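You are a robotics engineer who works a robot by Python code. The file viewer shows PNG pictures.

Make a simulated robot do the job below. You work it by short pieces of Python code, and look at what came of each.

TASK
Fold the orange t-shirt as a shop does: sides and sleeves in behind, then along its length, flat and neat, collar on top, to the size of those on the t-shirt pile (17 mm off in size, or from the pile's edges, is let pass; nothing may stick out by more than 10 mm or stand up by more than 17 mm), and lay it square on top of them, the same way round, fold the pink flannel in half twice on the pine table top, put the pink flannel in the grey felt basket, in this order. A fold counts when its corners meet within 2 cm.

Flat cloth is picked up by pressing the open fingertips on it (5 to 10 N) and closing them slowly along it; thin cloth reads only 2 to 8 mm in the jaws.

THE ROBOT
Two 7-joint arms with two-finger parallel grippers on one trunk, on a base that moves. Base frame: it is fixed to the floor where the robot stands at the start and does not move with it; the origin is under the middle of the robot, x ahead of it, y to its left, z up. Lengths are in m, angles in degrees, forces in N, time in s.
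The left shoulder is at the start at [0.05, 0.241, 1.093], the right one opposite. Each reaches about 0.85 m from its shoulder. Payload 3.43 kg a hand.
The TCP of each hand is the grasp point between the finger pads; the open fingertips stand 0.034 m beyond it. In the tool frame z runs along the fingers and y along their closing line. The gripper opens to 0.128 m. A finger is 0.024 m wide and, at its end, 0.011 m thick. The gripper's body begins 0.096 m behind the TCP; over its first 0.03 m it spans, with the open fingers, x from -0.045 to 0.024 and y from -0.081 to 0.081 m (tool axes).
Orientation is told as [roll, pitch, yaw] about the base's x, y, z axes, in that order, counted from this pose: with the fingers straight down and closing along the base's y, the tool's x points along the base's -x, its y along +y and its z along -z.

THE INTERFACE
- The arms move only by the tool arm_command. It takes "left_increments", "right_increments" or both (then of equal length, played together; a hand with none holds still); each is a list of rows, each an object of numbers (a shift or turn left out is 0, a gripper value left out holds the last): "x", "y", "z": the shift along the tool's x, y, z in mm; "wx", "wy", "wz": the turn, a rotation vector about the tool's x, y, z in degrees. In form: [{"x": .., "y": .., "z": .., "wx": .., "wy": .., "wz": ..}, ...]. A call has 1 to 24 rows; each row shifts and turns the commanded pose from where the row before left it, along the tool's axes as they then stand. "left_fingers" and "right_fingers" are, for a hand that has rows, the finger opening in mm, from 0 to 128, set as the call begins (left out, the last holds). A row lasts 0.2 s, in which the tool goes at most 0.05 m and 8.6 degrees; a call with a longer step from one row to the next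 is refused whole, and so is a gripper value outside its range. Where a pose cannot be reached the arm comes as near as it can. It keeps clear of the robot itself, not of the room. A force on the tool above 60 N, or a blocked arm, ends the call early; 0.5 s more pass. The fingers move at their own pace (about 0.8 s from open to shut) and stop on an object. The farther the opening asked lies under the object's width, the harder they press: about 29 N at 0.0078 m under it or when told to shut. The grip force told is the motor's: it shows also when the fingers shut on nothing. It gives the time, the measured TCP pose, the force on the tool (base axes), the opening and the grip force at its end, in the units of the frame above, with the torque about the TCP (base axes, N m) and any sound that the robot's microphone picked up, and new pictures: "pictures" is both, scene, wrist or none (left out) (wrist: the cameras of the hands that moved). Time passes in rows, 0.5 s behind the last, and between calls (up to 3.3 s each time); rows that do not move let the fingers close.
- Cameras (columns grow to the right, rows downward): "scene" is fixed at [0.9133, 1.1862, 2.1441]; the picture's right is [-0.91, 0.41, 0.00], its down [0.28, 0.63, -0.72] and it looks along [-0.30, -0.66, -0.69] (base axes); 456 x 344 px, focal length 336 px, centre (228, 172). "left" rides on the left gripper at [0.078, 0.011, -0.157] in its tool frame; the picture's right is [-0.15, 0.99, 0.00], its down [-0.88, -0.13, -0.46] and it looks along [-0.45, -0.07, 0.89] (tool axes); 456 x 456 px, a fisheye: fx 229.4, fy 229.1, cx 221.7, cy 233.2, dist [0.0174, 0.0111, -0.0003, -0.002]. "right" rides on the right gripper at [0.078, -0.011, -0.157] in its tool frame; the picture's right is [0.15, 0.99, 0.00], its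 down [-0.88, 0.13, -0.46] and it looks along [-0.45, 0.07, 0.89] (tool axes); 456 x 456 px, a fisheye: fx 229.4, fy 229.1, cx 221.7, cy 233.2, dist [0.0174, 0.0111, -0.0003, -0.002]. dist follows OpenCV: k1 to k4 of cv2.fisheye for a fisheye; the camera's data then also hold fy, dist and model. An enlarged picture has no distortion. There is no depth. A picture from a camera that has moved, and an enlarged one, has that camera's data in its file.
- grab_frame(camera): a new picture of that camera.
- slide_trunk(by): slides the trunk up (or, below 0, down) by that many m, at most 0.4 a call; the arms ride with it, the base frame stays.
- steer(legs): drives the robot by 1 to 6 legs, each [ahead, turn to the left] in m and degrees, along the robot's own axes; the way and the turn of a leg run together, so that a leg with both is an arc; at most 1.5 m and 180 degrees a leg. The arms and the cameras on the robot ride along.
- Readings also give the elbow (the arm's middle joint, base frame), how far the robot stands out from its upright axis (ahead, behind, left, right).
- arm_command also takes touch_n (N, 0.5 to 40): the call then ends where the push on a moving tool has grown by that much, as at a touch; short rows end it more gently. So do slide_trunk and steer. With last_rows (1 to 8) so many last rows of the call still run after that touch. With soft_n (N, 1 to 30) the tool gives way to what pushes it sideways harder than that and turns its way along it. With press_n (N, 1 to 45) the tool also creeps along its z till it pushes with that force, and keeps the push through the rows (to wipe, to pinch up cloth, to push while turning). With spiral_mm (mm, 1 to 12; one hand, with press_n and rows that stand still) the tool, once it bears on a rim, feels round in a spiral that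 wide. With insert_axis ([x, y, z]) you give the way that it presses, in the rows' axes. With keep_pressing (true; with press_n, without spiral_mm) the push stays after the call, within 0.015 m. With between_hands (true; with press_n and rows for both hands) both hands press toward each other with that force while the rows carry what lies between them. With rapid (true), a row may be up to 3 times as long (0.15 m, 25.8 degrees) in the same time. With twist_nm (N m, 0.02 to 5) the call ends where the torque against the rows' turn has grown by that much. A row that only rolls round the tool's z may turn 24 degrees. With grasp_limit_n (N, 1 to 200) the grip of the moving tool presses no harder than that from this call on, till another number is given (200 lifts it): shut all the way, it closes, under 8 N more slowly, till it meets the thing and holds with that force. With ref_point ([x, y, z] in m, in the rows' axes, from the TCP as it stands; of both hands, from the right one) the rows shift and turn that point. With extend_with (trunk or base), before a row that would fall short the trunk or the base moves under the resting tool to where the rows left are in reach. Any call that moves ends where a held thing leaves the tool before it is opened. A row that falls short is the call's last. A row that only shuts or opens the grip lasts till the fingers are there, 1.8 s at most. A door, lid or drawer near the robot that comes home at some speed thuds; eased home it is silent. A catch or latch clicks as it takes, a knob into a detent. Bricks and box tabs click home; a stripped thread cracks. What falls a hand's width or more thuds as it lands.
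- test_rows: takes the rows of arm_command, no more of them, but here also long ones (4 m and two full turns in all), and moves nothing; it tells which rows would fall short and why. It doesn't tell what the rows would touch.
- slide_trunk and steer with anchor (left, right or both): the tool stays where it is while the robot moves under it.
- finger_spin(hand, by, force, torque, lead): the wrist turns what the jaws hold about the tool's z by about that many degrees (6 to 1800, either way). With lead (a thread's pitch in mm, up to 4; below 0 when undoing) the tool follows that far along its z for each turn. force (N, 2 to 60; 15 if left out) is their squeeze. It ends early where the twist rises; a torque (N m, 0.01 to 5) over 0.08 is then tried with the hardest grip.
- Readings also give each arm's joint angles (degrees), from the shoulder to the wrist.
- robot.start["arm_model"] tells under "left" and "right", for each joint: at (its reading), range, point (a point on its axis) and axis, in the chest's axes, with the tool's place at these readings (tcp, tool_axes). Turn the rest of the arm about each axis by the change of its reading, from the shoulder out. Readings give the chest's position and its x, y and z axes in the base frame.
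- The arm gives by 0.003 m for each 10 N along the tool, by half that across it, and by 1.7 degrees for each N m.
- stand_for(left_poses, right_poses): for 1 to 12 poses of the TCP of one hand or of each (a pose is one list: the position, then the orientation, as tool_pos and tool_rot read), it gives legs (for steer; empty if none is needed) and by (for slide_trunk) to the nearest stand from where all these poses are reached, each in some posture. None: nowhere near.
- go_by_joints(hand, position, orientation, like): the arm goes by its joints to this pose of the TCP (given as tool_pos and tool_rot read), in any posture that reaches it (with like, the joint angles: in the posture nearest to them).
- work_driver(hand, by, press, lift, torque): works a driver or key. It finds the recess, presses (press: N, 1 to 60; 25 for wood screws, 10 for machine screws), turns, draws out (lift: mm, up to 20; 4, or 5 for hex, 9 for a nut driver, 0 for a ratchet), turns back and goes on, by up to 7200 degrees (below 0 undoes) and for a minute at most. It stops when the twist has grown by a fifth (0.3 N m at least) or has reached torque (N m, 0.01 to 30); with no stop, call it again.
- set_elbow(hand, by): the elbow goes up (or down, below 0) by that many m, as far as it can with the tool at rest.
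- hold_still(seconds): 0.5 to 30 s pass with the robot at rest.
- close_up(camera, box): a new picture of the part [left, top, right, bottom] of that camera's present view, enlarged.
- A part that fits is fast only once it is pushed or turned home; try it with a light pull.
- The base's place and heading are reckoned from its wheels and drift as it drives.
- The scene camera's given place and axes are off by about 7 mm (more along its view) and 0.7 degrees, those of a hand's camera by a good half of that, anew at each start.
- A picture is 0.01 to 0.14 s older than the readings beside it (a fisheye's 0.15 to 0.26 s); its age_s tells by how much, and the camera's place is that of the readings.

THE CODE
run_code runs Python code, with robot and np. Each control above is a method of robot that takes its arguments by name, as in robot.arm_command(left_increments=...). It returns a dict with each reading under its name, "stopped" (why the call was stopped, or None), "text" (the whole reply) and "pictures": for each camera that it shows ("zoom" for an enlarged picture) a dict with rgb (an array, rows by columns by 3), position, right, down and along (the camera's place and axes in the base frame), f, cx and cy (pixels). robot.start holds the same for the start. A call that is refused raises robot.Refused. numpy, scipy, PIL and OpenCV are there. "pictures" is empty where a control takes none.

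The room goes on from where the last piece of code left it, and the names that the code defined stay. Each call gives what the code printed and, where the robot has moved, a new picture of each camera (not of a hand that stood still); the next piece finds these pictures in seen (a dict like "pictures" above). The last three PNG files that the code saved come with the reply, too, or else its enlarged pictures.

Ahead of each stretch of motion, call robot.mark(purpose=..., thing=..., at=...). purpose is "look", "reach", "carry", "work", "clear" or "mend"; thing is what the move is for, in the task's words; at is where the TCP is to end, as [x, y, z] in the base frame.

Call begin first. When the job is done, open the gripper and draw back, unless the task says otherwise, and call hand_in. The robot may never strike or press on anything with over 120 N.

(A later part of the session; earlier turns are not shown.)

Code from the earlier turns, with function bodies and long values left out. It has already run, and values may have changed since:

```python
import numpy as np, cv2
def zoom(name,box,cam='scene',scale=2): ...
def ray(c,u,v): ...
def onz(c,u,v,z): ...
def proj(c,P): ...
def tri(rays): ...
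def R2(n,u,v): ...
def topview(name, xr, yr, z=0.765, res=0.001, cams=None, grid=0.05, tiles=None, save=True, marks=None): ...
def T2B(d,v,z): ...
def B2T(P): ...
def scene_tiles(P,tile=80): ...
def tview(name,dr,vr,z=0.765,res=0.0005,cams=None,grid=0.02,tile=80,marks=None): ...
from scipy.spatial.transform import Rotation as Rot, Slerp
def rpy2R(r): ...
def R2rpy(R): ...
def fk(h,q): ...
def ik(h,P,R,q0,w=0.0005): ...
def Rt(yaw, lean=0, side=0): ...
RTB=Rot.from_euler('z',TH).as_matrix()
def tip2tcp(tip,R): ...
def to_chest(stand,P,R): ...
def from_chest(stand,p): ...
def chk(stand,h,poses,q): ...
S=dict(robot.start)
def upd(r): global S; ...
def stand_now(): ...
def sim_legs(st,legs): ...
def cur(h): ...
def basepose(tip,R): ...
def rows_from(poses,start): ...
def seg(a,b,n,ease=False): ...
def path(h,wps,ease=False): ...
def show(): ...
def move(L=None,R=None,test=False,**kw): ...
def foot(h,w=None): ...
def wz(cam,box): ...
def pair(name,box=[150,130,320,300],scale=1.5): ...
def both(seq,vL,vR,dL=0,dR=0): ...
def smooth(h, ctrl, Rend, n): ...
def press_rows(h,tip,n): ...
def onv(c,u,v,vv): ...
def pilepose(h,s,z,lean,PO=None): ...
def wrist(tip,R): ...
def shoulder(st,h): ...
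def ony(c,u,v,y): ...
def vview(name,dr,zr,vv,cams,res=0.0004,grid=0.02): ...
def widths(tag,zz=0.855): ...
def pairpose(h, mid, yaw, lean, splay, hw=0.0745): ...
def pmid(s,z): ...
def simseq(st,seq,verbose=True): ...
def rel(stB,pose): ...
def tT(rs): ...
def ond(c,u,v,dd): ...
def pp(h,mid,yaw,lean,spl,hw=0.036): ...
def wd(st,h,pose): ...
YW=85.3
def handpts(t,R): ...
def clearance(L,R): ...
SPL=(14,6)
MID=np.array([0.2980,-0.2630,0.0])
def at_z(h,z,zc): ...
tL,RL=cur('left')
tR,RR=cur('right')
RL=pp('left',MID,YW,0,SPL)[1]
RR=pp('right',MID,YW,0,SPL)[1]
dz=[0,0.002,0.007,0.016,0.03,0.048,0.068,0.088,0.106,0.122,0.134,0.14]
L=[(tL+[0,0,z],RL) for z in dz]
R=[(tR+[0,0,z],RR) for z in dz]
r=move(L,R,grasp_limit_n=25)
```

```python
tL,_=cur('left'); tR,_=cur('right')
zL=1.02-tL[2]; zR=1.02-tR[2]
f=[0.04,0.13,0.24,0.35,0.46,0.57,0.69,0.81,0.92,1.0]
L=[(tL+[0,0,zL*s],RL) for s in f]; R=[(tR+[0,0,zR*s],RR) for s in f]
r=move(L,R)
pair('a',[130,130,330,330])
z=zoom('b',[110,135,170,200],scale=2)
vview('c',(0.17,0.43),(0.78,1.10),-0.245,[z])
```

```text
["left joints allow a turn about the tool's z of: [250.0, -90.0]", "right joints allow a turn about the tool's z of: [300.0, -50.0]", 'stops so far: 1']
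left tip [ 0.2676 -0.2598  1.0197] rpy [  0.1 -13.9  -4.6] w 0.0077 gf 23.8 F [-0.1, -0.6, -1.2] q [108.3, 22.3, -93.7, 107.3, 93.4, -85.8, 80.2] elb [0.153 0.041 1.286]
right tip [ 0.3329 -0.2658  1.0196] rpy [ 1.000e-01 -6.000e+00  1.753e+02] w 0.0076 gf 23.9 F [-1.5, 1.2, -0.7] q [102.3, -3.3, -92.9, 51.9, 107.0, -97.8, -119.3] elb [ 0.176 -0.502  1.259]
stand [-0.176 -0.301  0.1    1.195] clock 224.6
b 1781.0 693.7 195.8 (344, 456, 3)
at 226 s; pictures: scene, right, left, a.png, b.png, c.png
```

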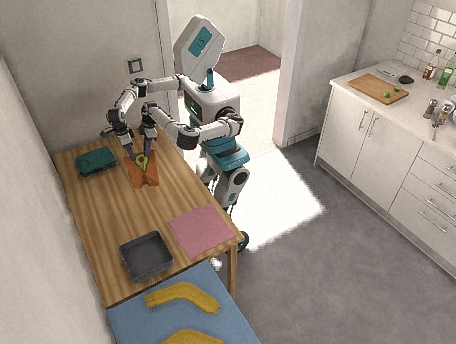

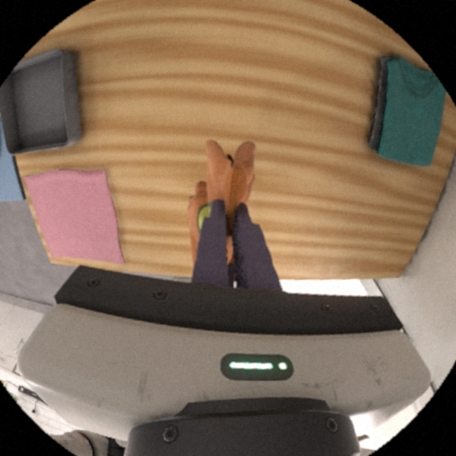

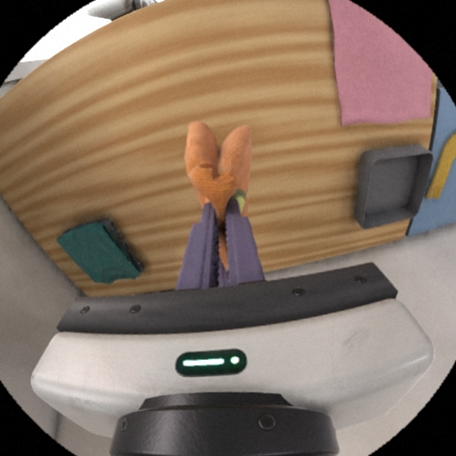

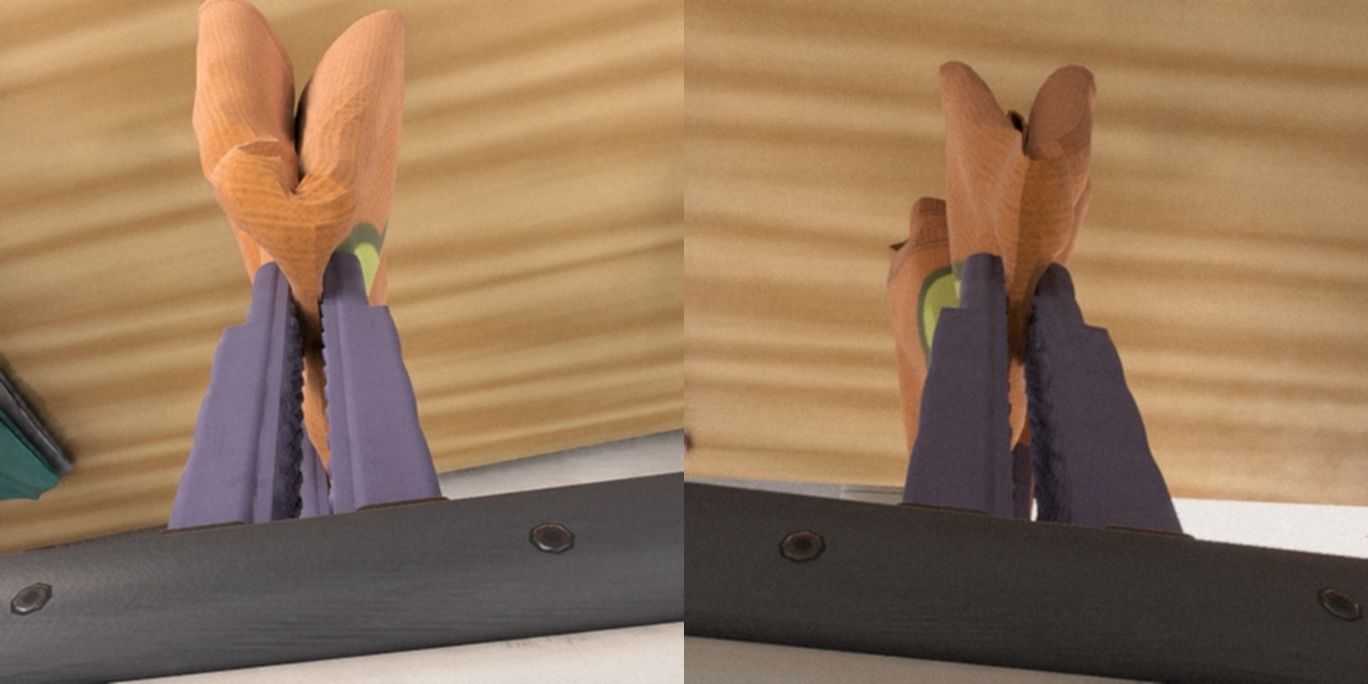

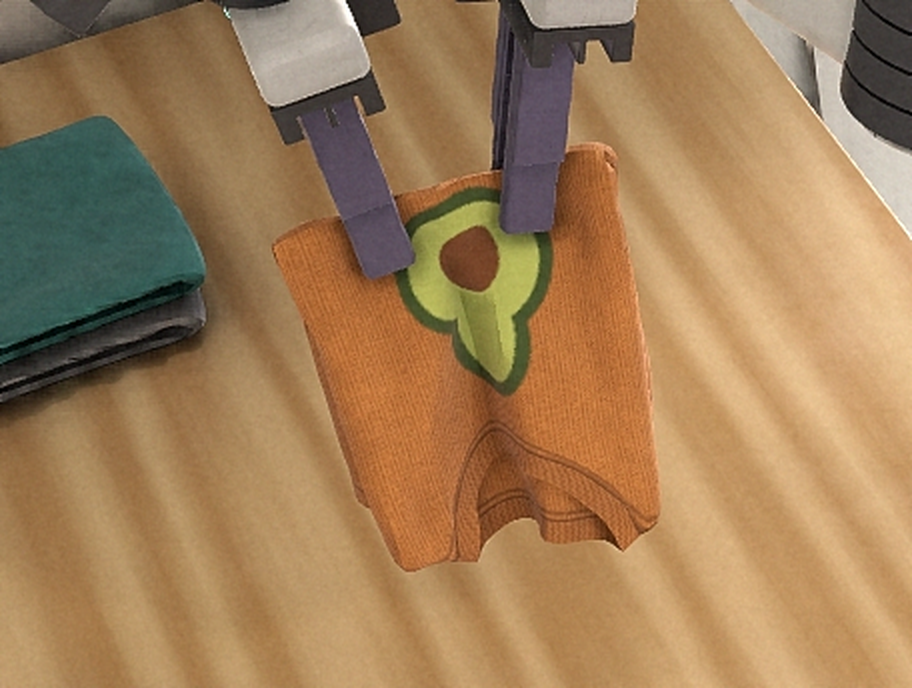

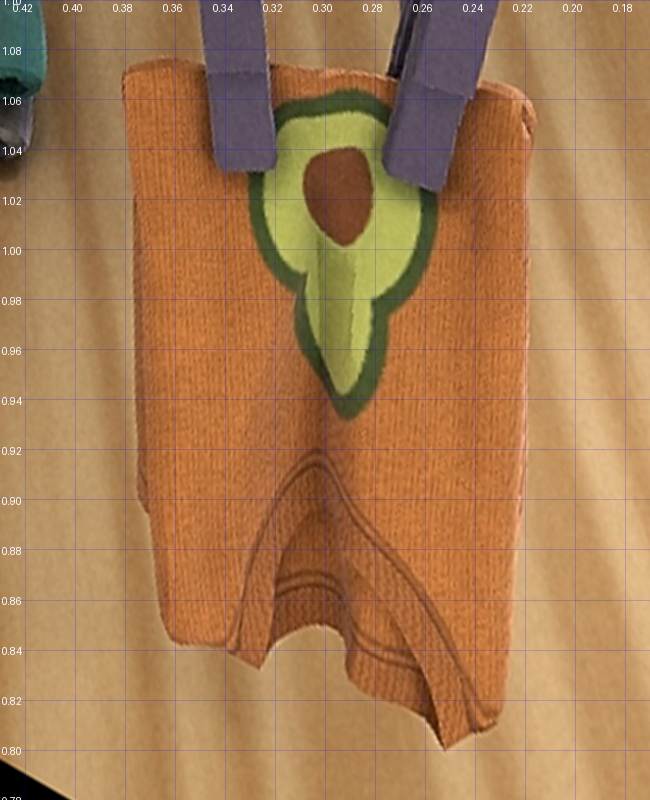

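View /workdir/runs/start0/Rlegs.png

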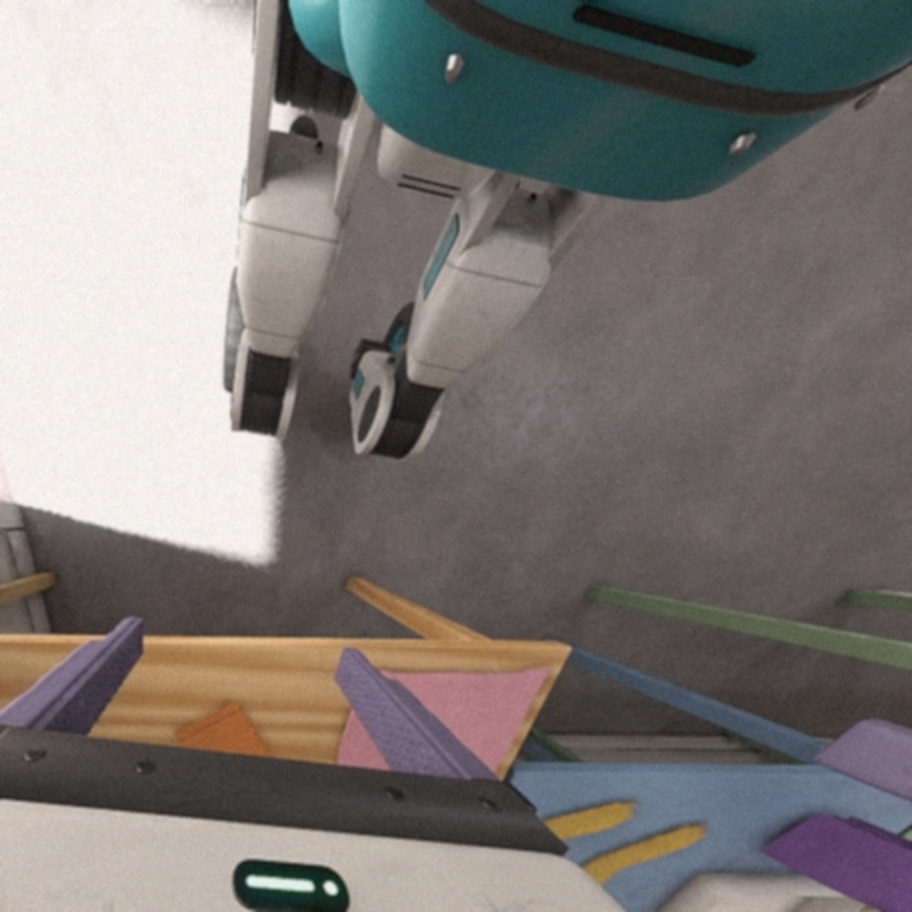

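View /workdir/runs/start0/rob.png

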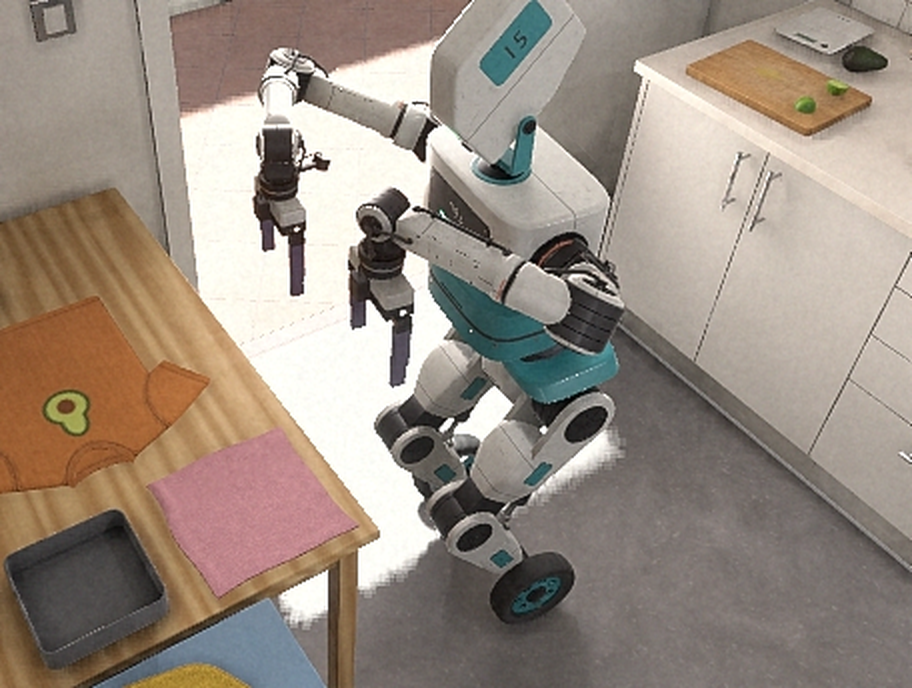

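View /workdir/runs/start0/R0.png

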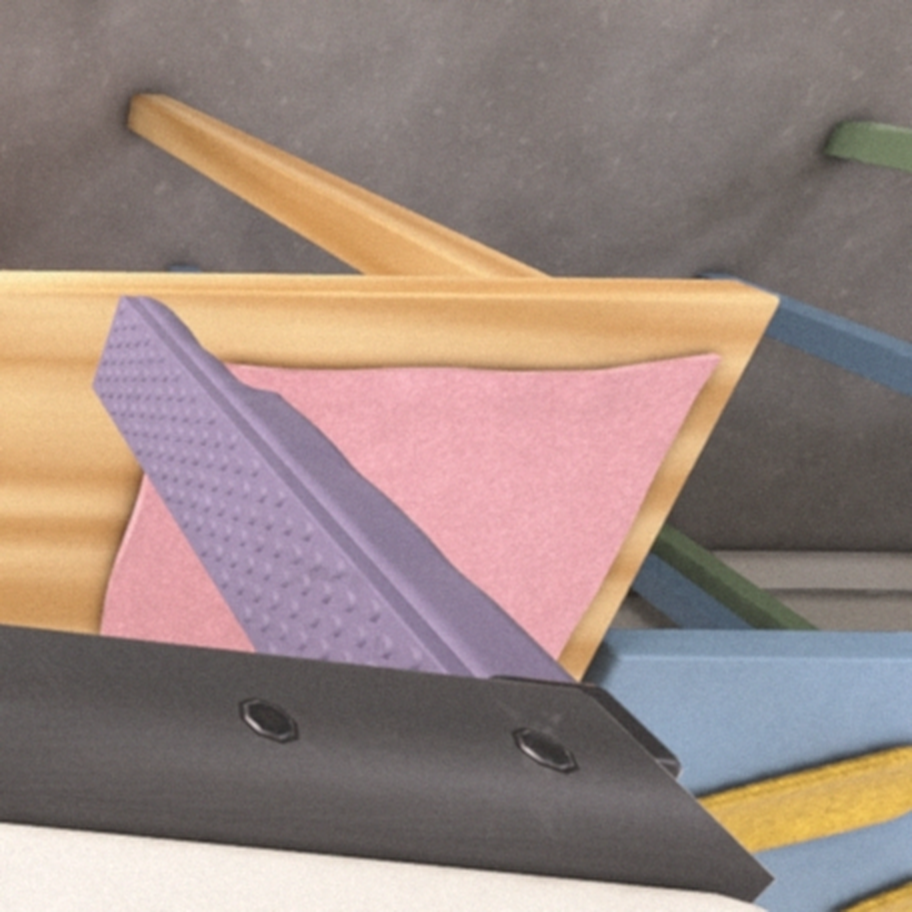

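```python
tL,_=cur('left'); tR,_=cur('right'); m0=(tL+tR)/2; Rz0=Rot.from_euler('z',YW,degrees=True).as_matrix()
HWP=np.linalg.norm(tL-tR)/2; print(m0,HWP,Rz0.T@(tL-m0))
def pq(h,mid,yaw,lean,dsp=0,dw=0):
    sg=1 if h=='left' else -1
    sp=(SPL[0] if h=='left' else SPL[1])-dsp
    Rz=Rot.from_euler('z',yaw,degrees=True).as_matrix(); Rl=Rot.from_euler('y',-lean,degrees=True).as_matrix()
    return np.array(mid)+Rz@np.array([0,sg*(HWP+dw),0]),Rz@Rl@Rt(-90*sg,0,-sg*sp)
def elbow_out(st,pose,h='right'):
    s=shoulder(st,h); w=wrist(*pose); D=np.linalg.norm(w-s); a=(w-s)/D
    x=(0.3130**2-0.2977**2+D*D)/(2*D); rr=np.sqrt(max(0,0.313**2-x*x)); c=s+a*x
    return round(float(D),3),round(float(c[1]-rr*np.sqrt(1-a[1]**2)),3)
for st in[(-0.182,-0.37,-16,1.194),(-0.182,-0.39,-15,1.194),(-0.182,-0.39,-13,1.194),(-0.182,-0.41,-13,1.194)]:
    print(st)
    for s,z,l in[(0.245,1.0,65),(0.235,1.0,60),(0.2,0.965,52),(0.14,0.905,40),(0.08,0.85,30),(0.035,0.815,25),(0.035,0.815,35),(0.0,0.87,20),(0.12,1.03,30)]:
        print('  ',s,z,l,'L',round(wd(st,'left',pq('left',pmid(s,z),3,l)),3),'R',elbow_out(st,pq('right',pmid(s,z),3,l)))
```

```text
[ 0.30026997 -0.26276734  1.019641  ] 0.03281012983948309 [3.01078990e-04 3.28087028e-02 5.46914181e-05]
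(-0.182, -0.37, -16, 1.194)
   0.245 1.0 65 L 0.601 R (0.592, -0.737)
   0.235 1.0 60 L 0.599 R (0.59, -0.74)
   0.2 0.965 52 L 0.589 R (0.577, -0.762)
   0.14 0.905 40 L 0.577 R (0.559, -0.785)
   0.08 0.85 30 L 0.567 R (0.544, -0.802)
   0.035 0.815 25 L 0.558 R (0.526, -0.818)
   0.035 0.815 35 L 0.541 R (0.495, -0.842)
   0.0 0.87 20 L 0.536 R (0.501, -0.837)
   0.12 1.03 30 L 0.586 R (0.575, -0.765)
(-0.182, -0.39, -15, 1.194)
   0.245 1.0 65 L 0.592 R (0.585, -0.76)
   0.235 1.0 60 L 0.59 R (0.583, -0.763)
   0.2 0.965 52 L 0.58 R (0.57, -0.782)
   0.14 0.905 40 L 0.568 R (0.552, -0.803)
   0.08 0.85 30 L 0.558 R (0.536, -0.819)
   0.035 0.815 25 L 0.547 R (0.519, -0.835)
   0.035 0.815 35 L 0.53 R (0.488, -0.858)
   0.0 0.87 20 L 0.526 R (0.493, -0.854)
   0.12 1.03 30 L 0.576 R (0.568, -0.785)
(-0.182, -0.39, -13, 1.194)
   0.245 1.0 65 L 0.6 R (0.577, -0.773)
   0.235 1.0 60 L 0.598 R (0.575, -0.775)
   0.2 0.965 52 L 0.588 R (0.561, -0.793)
   0.14 0.905 40 L 0.576 R (0.544, -0.812)
   0.08 0.85 30 L 0.566 R (0.528, -0.827)
   0.035 0.815 25 L 0.555 R (0.511, -0.841)
   0.035 0.815 35 L 0.538 R (0.48, -0.863)
   0.0 0.87 20 L 0.534 R (0.484, -0.859)
   0.12 1.03 30 L 0.585 R (0.559, -0.795)
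(-0.182, -0.41, -13, 1.194)
   0.245 1.0 65 L 0.588 R (0.574, -0.786)
   0.235 1.0 60 L 0.586 R (0.573, -0.788)
   0.2 0.965 52 L 0.576 R (0.559, -0.805)
   0.14 0.905 40 L 0.563 R (0.541, -0.824)
   0.08 0.85 30 L 0.552 R (0.525, -0.839)
   0.035 0.815 25 L 0.541 R (0.508, -0.854)
   0.035 0.815 35 L 0.523 R (0.477, -0.876)
   0.0 0.87 20 L 0.519 R (0.482, -0.872)
   0.12 1.03 30 L 0.572 R (0.557, -0.808)
at 226 s; pictures: none, as the robot has not moved
```

```python
stB=(-0.182,-0.381,-16,1.194)
tgt,Rg=rel(stB,(pmid(0.10,1.035),Rot.from_euler('z',3,degrees=True).as_matrix())); yg=np.degrees(np.arctan2(Rg[1,0],Rg[0,0])); print(tgt,yg)
n=18; L=[];R=[]; SEQ=[]
for i in range(1,n+1):
    s=i/n; s=0.3*s+0.7*(0.5-0.5*np.cos(np.pi*s))
    s2=s**1.6
    mid=m0*(1-s2)+tgt*s2; mid[1]=m0[1]*(1-s)+tgt[1]*s; yaw=YW*(1-s)+yg*s; lean=30*s2
    SEQ.append((mid,yaw,lean)); L.append(pq('left',mid,yaw,lean)); R.append(pq('right',mid,yaw,lean))
st=stand_now(); print([round(max(wd(st,'left',a),wd(st,'right',b)),3) for a,b in zip(L,R)])
r=move(L,R,test=True)
if 'every row' in r['text']:
    robot.mark(purpose='carry',thing='orange t-shirt',at=basepose(*pq('left',pmid(0.035,0.815),3,25))[0])
    r=move(L,R)
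    pair('a',[110,110,350,350])
    z=zoom('b',[70,135,140,210],scale=2)
```

```text
[ 0.52595747 -0.36936915  1.0356    ] 19.099999999999994
[np.float64(0.565), np.float64(0.563), np.float64(0.561), np.float64(0.558), np.float64(0.556), np.float64(0.554), np.float64(0.553), np.float64(0.552), np.float64(0.551), np.float64(0.55), np.float64(0.55), np.float64(0.55), np.float64(0.55), np.float64(0.551), np.float64(0.552), np.float64(0.555), np.float64(0.561), np.float64(0.565)]
every row is in reach
["left joints allow a turn about the tool's z of: [150.0, -190.0]", "right joints allow a turn about the tool's z of: [250.0, -90.0]", 'stops so far: 1']
left tip [ 0.5148 -0.3385  1.0357] rpy [ 30.7 -12.4 -78.1] w 0.0074 gf 24.0 F [0.2, -1.8, 0.5] q [101.5, -1.9, -97.4, 52.6, 79.1, -68.6, -16.4] elb [ 0.177 -0.087  1.253]
right tip [ 0.5364 -0.4012  1.0344] rpy [-30.1  -5.3 111.9] w 0.0076 gf 23.8 F [-1.2, 0.7, -0.6] q [100.2, 21.1, -95.3, 57.5, 95.9, -63.4, -73.5] elb [ 0.166 -0.633  1.244]
stand [-0.176 -0.301  0.1    1.194] clock 229.9
b 1543.5 792.2 169.7 (344, 456, 3)
at 231 s; pictures: scene, right, left, a.png, b.png
```

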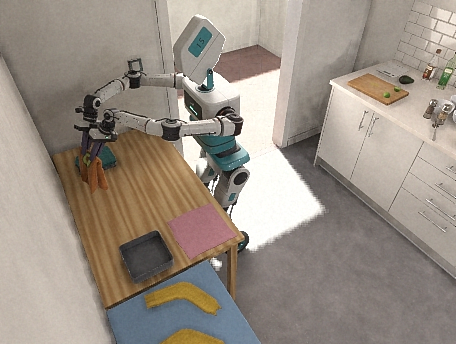

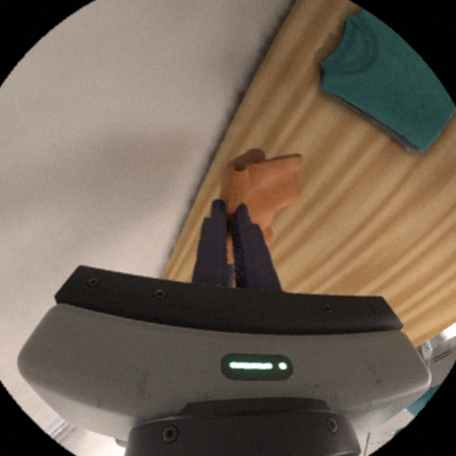

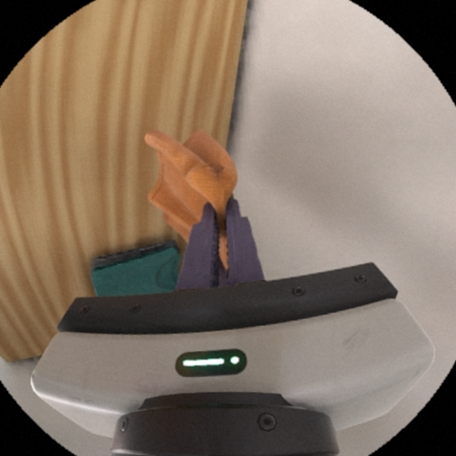

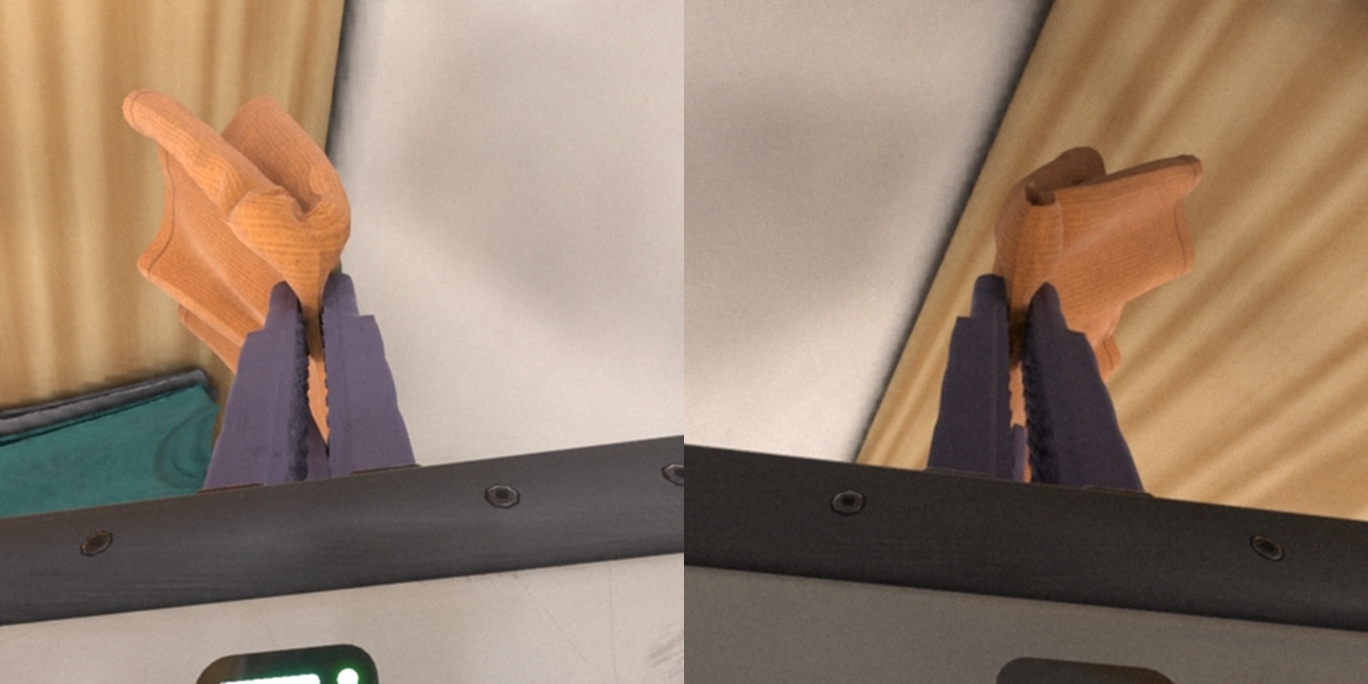

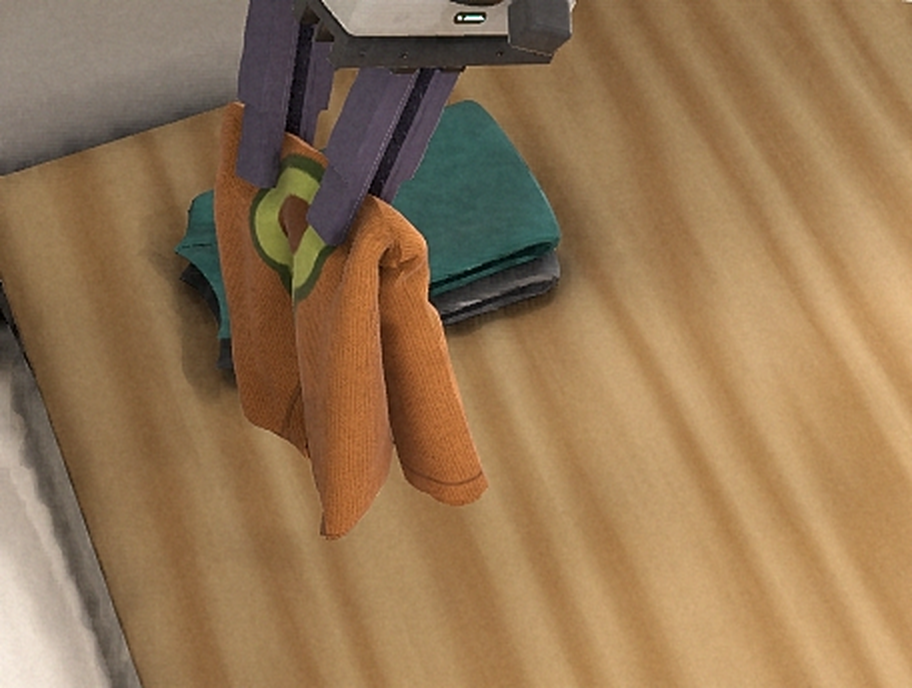

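```python
legs=[[-0.28,0],[0,-16],[0.285,0]]
print(sim_legs(stand_now(),legs)[-1])
r=upd(robot.steer(legs=legs)); print(r['stopped']); show()
print([l for l in r['text'].split('\n') if not l.startswith(('left_','right_'))])
cl=wz('left',[40,40,416,416]); cr=wz('right',[40,40,416,416])
tview('b',(0.32,0.66),(-0.82,-0.48),z=0.797,res=0.0005,cams=[cl]); tview('c',(0.32,0.66),(-0.82,-0.48),z=0.797,res=0.0005,cams=[cr])
z=zoom('a',[65,95,165,190],scale=2)
```

```text
[ -0.18239963  -0.3792777  -15.9       ]
None
left tip [ 0.478  -0.5955  1.0348] rpy [ 30.7 -12.4 -93.5] w 0.0074 gf 24.3 F [1.9, -1.0, -0.5] q [101.4, -2.0, -97.3, 52.5, 79.0, -68.6, -16.3] elb [ 0.219 -0.264  1.252]
right tip [ 0.4817 -0.661   1.034 ] rpy [-30.1  -5.3  96.5] w 0.0074 gf 23.8 F [0.5, -0.5, -0.1] q [100.2, 21.1, -95.3, 57.7, 95.7, -63.4, -73.4] elb [ 0.063 -0.786  1.244]
stand [ -0.178  -0.377 -15.4     1.194] clock 236.1
['clock: 236.1', 'trunk travel left (down, up): [-0.365, 0.036]', 'robot x, y, heading: [0.3362, -0.3392, -8.5]', 'stands out: [0.73, 0.28, 0.29, 0.4]', 'chest position: [0.3354, -0.3355, 1.1939]', 'chest axes: [[0.9891, -0.1472, -0.0005], [0.1472, 0.9891, 0.0], [0.0005, -0.0001, 1.0]]', 'stops so far: 1']
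a 1218.6 637.2 278.8 (344, 456, 3)
at 238 s; pictures: scene, right, left, b.png, c.png, a.png
```

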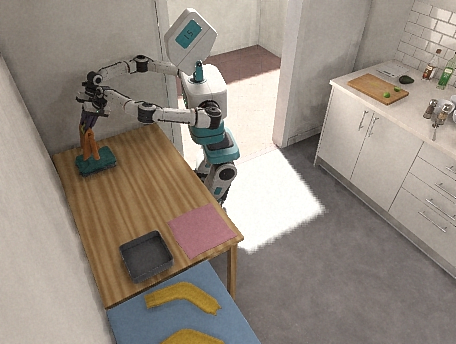

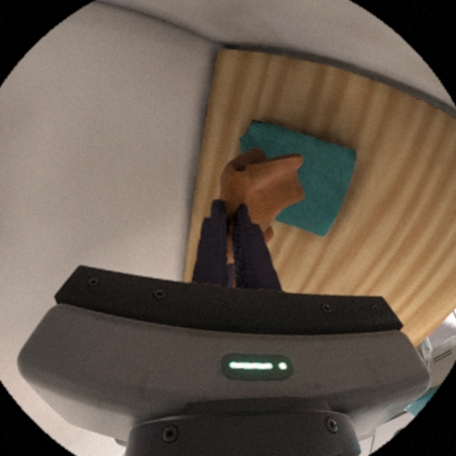

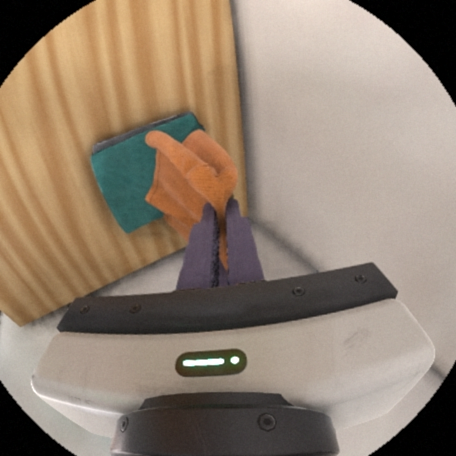

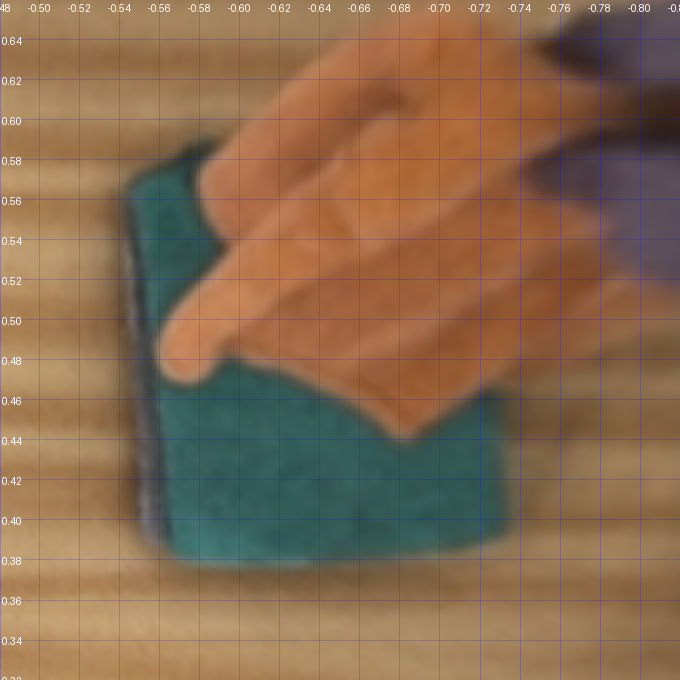

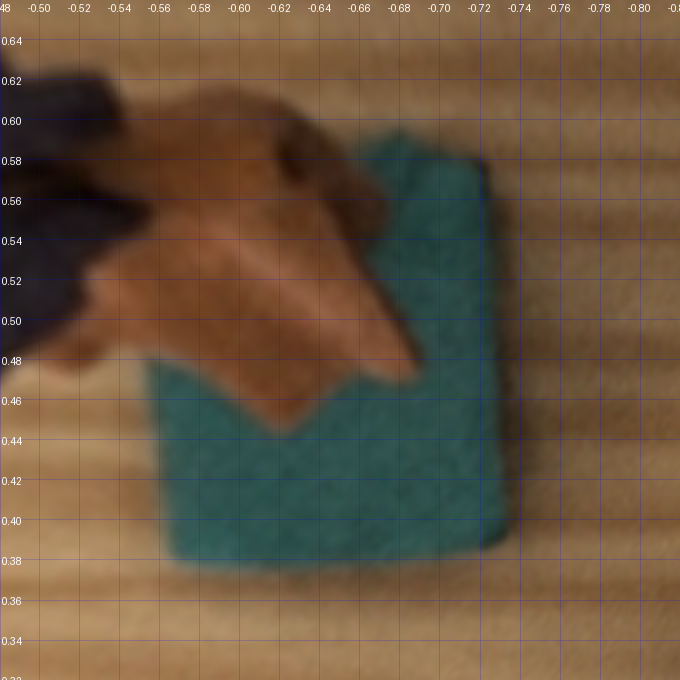

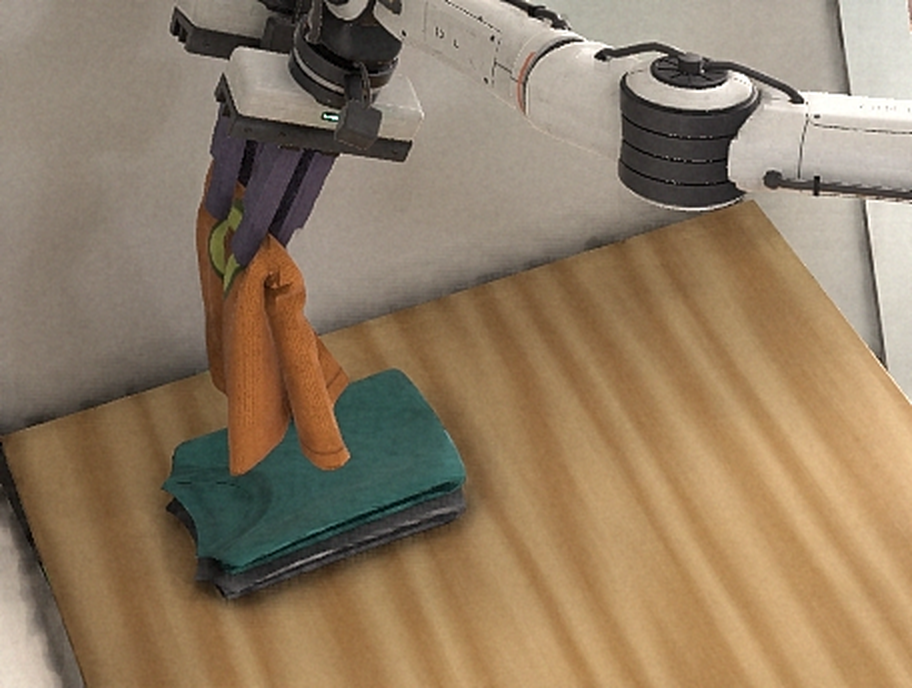

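```python
def tri2(pairs,z):
    A=np.zeros((3,3)); b=np.zeros(3)
    for c,(d,v) in pairs:
        o=B2T(np.array(c['position'])); u=np.array([d,v,z])-o; u/=np.linalg.norm(u); M=np.eye(3)-np.outer(u,u); A+=M; b+=M@o
    return np.linalg.solve(A,b)
print(B2T(np.array(cl['position'])),B2T(np.array(cr['position'])))
print('hem pleat',tri2([(cl,(0.440,-0.683)),(cr,(0.443,-0.620))],0.797))
cl2=wz('left',[120,100,270,250]); cr2=wz('right',[190,120,340,270])
tview('b',(0.40,0.62),(-0.76,-0.50),z=0.865,res=0.0003,cams=[cl2]); tview('c',(0.40,0.62),(-0.76,-0.50),z=0.865,res=0.0003,cams=[cr2])
z=zoom('a',[72,110,122,175],scale=2)
```

```text
[ 0.39688724 -0.47899139  1.18379427] [ 0.4118543  -0.76325731  1.20054639]
hem pleat [ 0.43478817 -0.64546909  0.86820419]
a 1781.0 921.3 328.1 (344, 456, 3)
at 239 s; pictures: b.png, c.png, a.png
```

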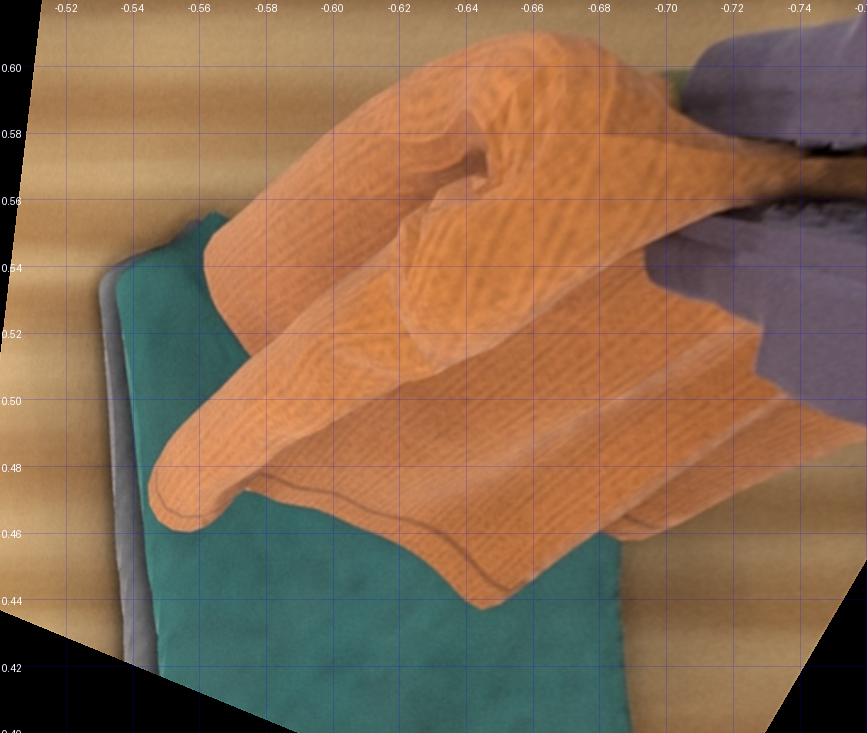

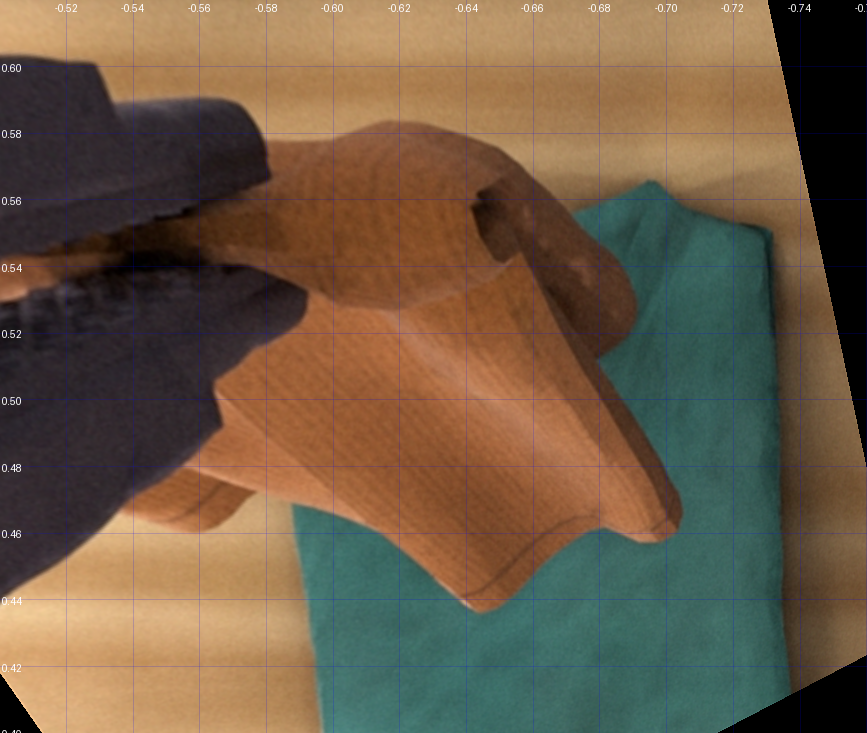

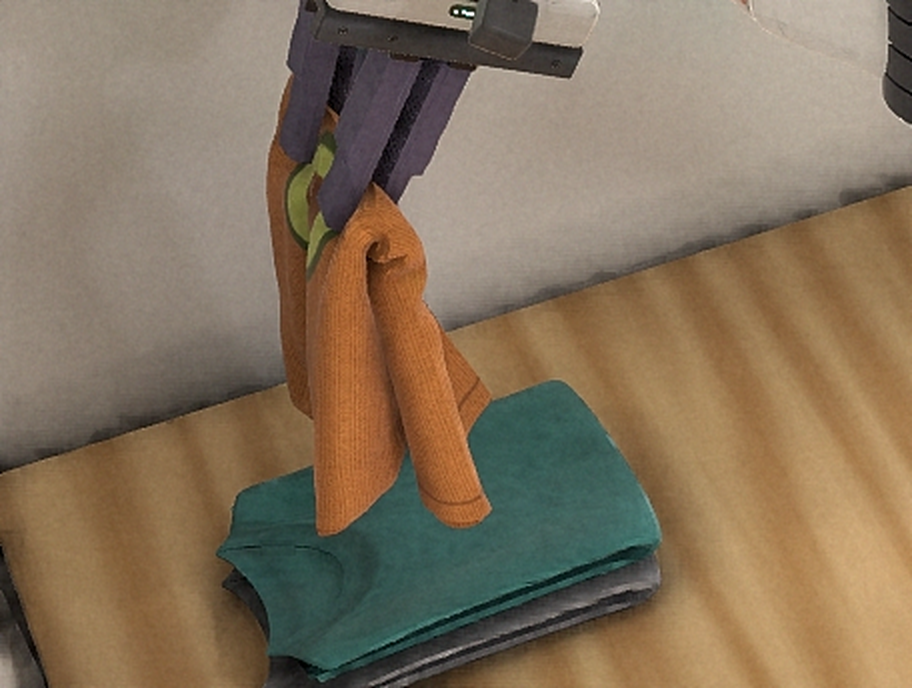

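```python
PO=np.array([0.379,-0.648,0.0]); PY=3.3; Rp=Rot.from_euler('z',PY,degrees=True).as_matrix()
st=stand_now()
for zc in[1.194,1.15,1.11]:
  for lean in[45,55,65,75,85]:
    ss=np.arange(0.15,0.32,0.002); st2=(st[0],st[1],st[2],zc)
    out=[max([s for s in ss if wd(st2,h,pq(h,pmid(s,0.985),PY,lean))<0.605] or [0]) for h in['left','right']]
    print(zc,lean,np.round(out,3))
for lean,s in[(65,0.245),(65,0.255),(75,0.26),(75,0.27),(85,0.27)]:
    print(lean,s); move([pq('left',pmid(s,0.985),PY,lean)],[pq('right',pmid(s,0.985),PY,lean)],test=True)
```

```text
1.194 45 [0.206 0.212]
1.194 55 [0.232 0.24 ]
1.194 65 [0.248 0.258]
1.194 75 [0.252 0.264]
1.194 85 [0.242 0.26 ]
1.15 45 [0.206 0.212]
1.15 55 [0.236 0.242]
1.15 65 [0.256 0.264]
1.15 75 [0.264 0.274]
1.15 85 [0.26  0.272]
1.11 45 [0.204 0.208]
1.11 55 [0.236 0.242]
1.11 65 [0.26  0.266]
1.11 75 [0.272 0.278]
1.11 85 [0.272 0.28 ]
65 0.245
every row is in reach
65 0.255
left hand would fall short: row 1 (row 1: the arm would meet the robot's body; short by 0.004 m and 1.0 degrees; the last pose is in reach with the trunk moved by -0.05 m; with extend_with the robot looks for a place from which the rows are in reach)
75 0.26
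left hand would fall short: row 1 (row 1: the arm would meet the robot's body; short by 0.006 m and 2.0 degrees; the last pose is in reach with the trunk moved by -0.05 m; with extend_with the robot looks for a place from which the rows are in reach)
75 0.27
left hand would fall short: row 1 (row 1: the arm would meet the robot's body; short by 0.014 m and 4.0 degrees; the last pose is in reach with the trunk moved by -0.1 m; with extend_with the robot looks for a place from which the rows are in reach)
85 0.27
left hand would fall short: row 1 (row 1: the arm would meet the robot's body; short by 0.018 m and 6.0 degrees; the last pose is in reach with the trunk moved by -0.1 m; with extend_with the robot looks for a place from which the rows are in reach)
right hand would fall short: row 1 (row 1: the arm is stretched; short by 0.003 m and 1.0 degrees; the last pose is in reach with the trunk moved by -0.05 m; with extend_with the robot looks for a place from which the rows are in reach)
at 239 s; pictures: scene
```

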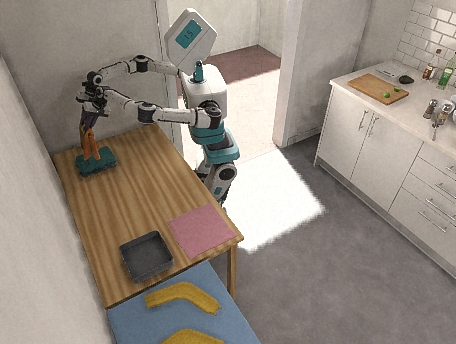

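```python
def pm(s,z,lat=-0.0025): return PO+Rp@np.array([s,lat,z])
tL,_=cur('left'); tR,_=cur('right'); m1=(tL+tR)/2
n=8; L=[];R=[]
for i in range(1,n+1):
    s=i/n; s=0.3*s+0.7*(0.5-0.5*np.cos(np.pi*s))
    mid=m1*(1-s)+pm(0.19,1.01)*s; lean=30+28*s
    L.append(pq('left',mid,PY+0.4*(1-s),lean)); R.append(pq('right',mid,PY+0.4*(1-s),lean))
r=move(L,R,test=True)
if 'every row' in r['text']:
    r=move(L,R)
    cl2=wz('left',[70,90,290,310]); cr2=wz('right',[170,100,390,320])
    tview('b',(0.44,0.70),(-0.78,-0.50),z=0.85,res=0.0004,cams=[cl2]); tview('c',(0.44,0.70),(-0.78,-0.50),z=0.85,res=0.0004,cams=[cr2])
    z=zoom('a',[55,115,120,180],scale=2)
```

```text
every row is in reach
["left joints allow a turn about the tool's z of: [180.0, -200.0]", "right joints allow a turn about the tool's z of: [290.0, -110.0]", 'stops so far: 1']
left tip [ 0.5672 -0.607   1.0102] rpy [ 58.6  -7.4 -98.6] w 0.0074 gf 24.4 F [0.3, -2.6, -0.7] q [94.7, -7.2, -111.8, 48.1, 47.9, -53.0, 1.7] elb [ 0.212 -0.29   1.212]
right tip [ 0.5707 -0.6716  1.0096] rpy [-58.2  -3.1  98.4] w 0.0074 gf 24.0 F [0.5, -0.7, -1.8] q [89.3, 23.8, -97.8, 60.1, 73.2, -26.3, -62.5] elb [ 0.059 -0.799  1.189]
stand [ -0.177  -0.377 -15.4     1.195] clock 241.0
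a 1781.0 971.6 301.7 (344, 456, 3)
at 242 s; pictures: scene, right, left, b.png, c.png, a.png
```

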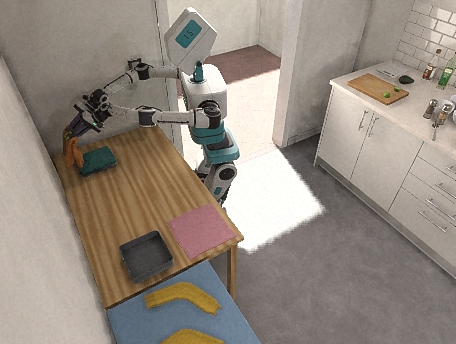

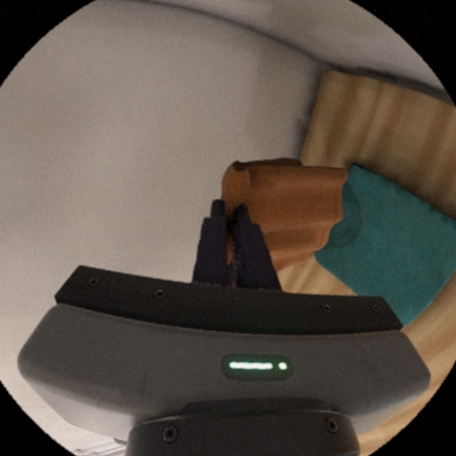

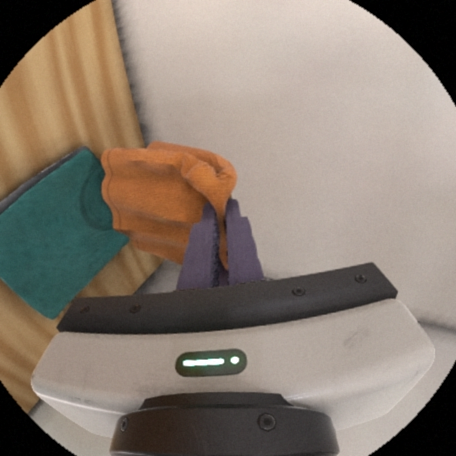

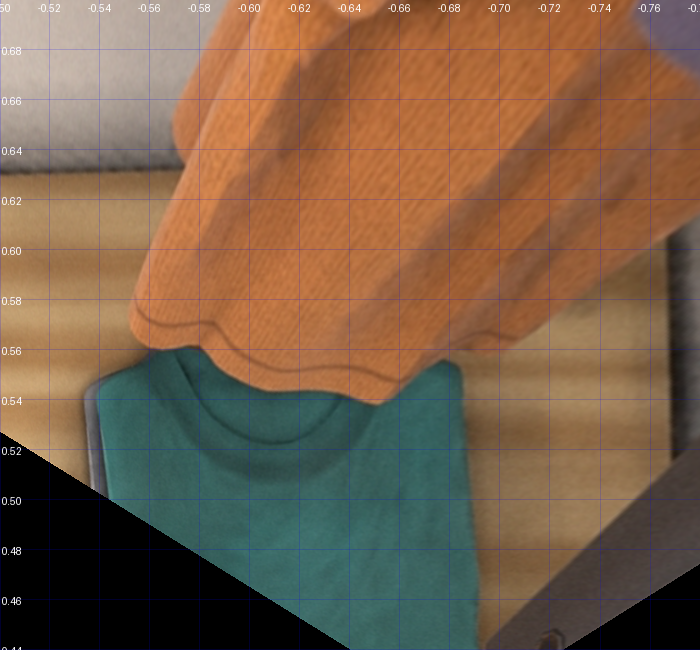

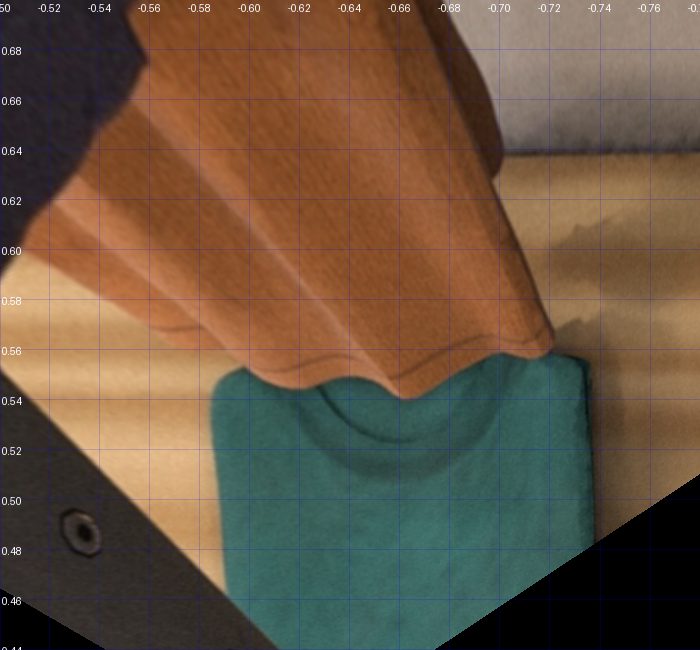

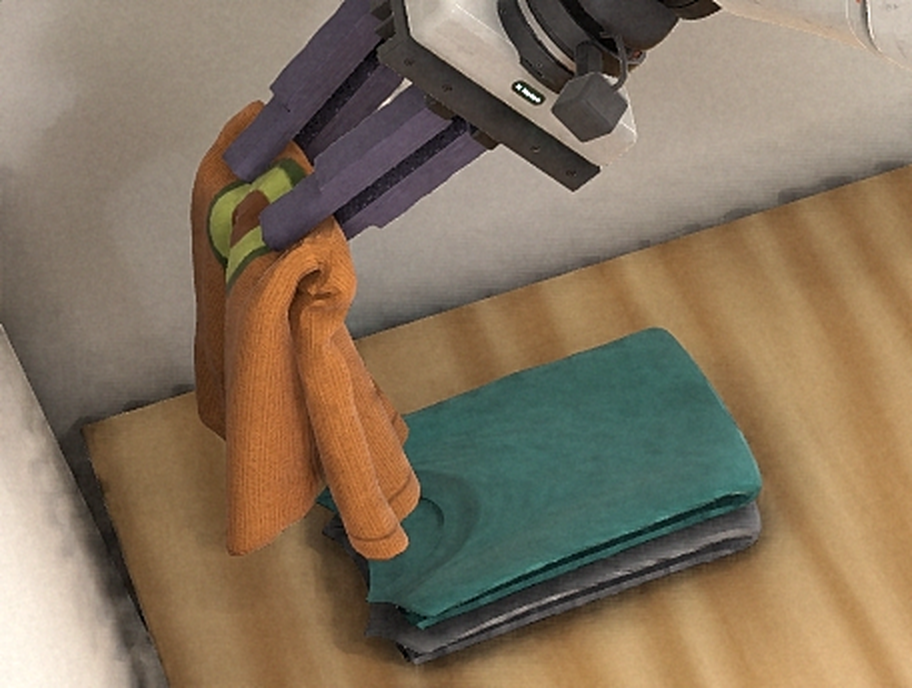

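```python
seq=[(0.203,1.006,60),(0.222,0.997,63),(0.235,0.983,64),(0.238,0.968,65),(0.232,0.956,63),(0.215,0.949,57),(0.195,0.944,51),(0.173,0.935,45),(0.149,0.918,39),(0.126,0.898,34),(0.106,0.878,29),(0.088,0.859,25),(0.074,0.844,22),(0.066,0.836,21)]
st=stand_now()
L=[pq('left',pm(s,z),PY,l) for s,z,l in seq]; R=[pq('right',pm(s,z),PY,l) for s,z,l in seq]
print([(round(wd(st,'left',a),3),)+elbow_out(st,b) for a,b in zip(L,R)])
r=move(L,R,test=True)
if 'every row' in r['text']:
    r=move(L,R)
    cl2=wz('left',[100,80,380,360]); cr2=wz('right',[70,80,350,360])
    box=[[pm(0,0,0.087)[:2],pm(0.212,0,0.087)[:2],pm(0.212,0,-0.087)[:2],pm(0,0,-0.087)[:2],pm(0,0,0.087)[:2]]]
    tview('b',(0.34,0.66),(-0.80,-0.48),z=0.812,res=0.0004,cams=[cl2],marks=box); tview('c',(0.34,0.66),(-0.80,-0.48),z=0.812,res=0.0004,cams=[cr2],marks=box)
    z=zoom('a',[65,130,130,180],scale=2)
```

```text
[(np.float64(0.576), 0.556, -0.794), (np.float64(0.587), 0.571, -0.777), (np.float64(0.597), 0.584, -0.757), (np.float64(0.601), 0.588, -0.75), (np.float64(0.601), 0.587, -0.752), (np.float64(0.595), 0.581, -0.762), (np.float64(0.59), 0.575, -0.771), (np.float64(0.586), 0.57, -0.777), (np.float64(0.583), 0.567, -0.781), (np.float64(0.581), 0.564, -0.785), (np.float64(0.582), 0.565, -0.784), (np.float64(0.582), 0.565, -0.784), (np.float64(0.583), 0.566, -0.783), (np.float64(0.582), 0.563, -0.786)]
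every row is in reach
["left joints allow a turn about the tool's z of: [150.0, -190.0]", "right joints allow a turn about the tool's z of: [250.0, -90.0]", 'stops so far: 1']
left tip [ 0.4435 -0.6137  0.8355] rpy [ 21.9 -12.9 -91.9] w 0.0074 gf 23.6 F [0.0, -2.7, 1.8] q [80.7, -8.3, -99.1, 41.3, 72.9, -58.0, -17.2] elb [ 0.206 -0.295  1.142]
right tip [ 0.4467 -0.6805  0.8367] rpy [-21.   -5.8  95.4] w 0.0074 gf 24.0 F [1.0, 0.8, 0.9] q [83.5, 20.1, -100.4, 52.5, 94.2, -54.5, -77.6] elb [ 0.068 -0.782  1.158]
stand [ -0.177  -0.377 -15.4     1.195] clock 245.6
a 2315.3 1125.8 289.0 (344, 456, 3)
at 248 s; pictures: scene, right, left, b.png, c.png, a.png
```

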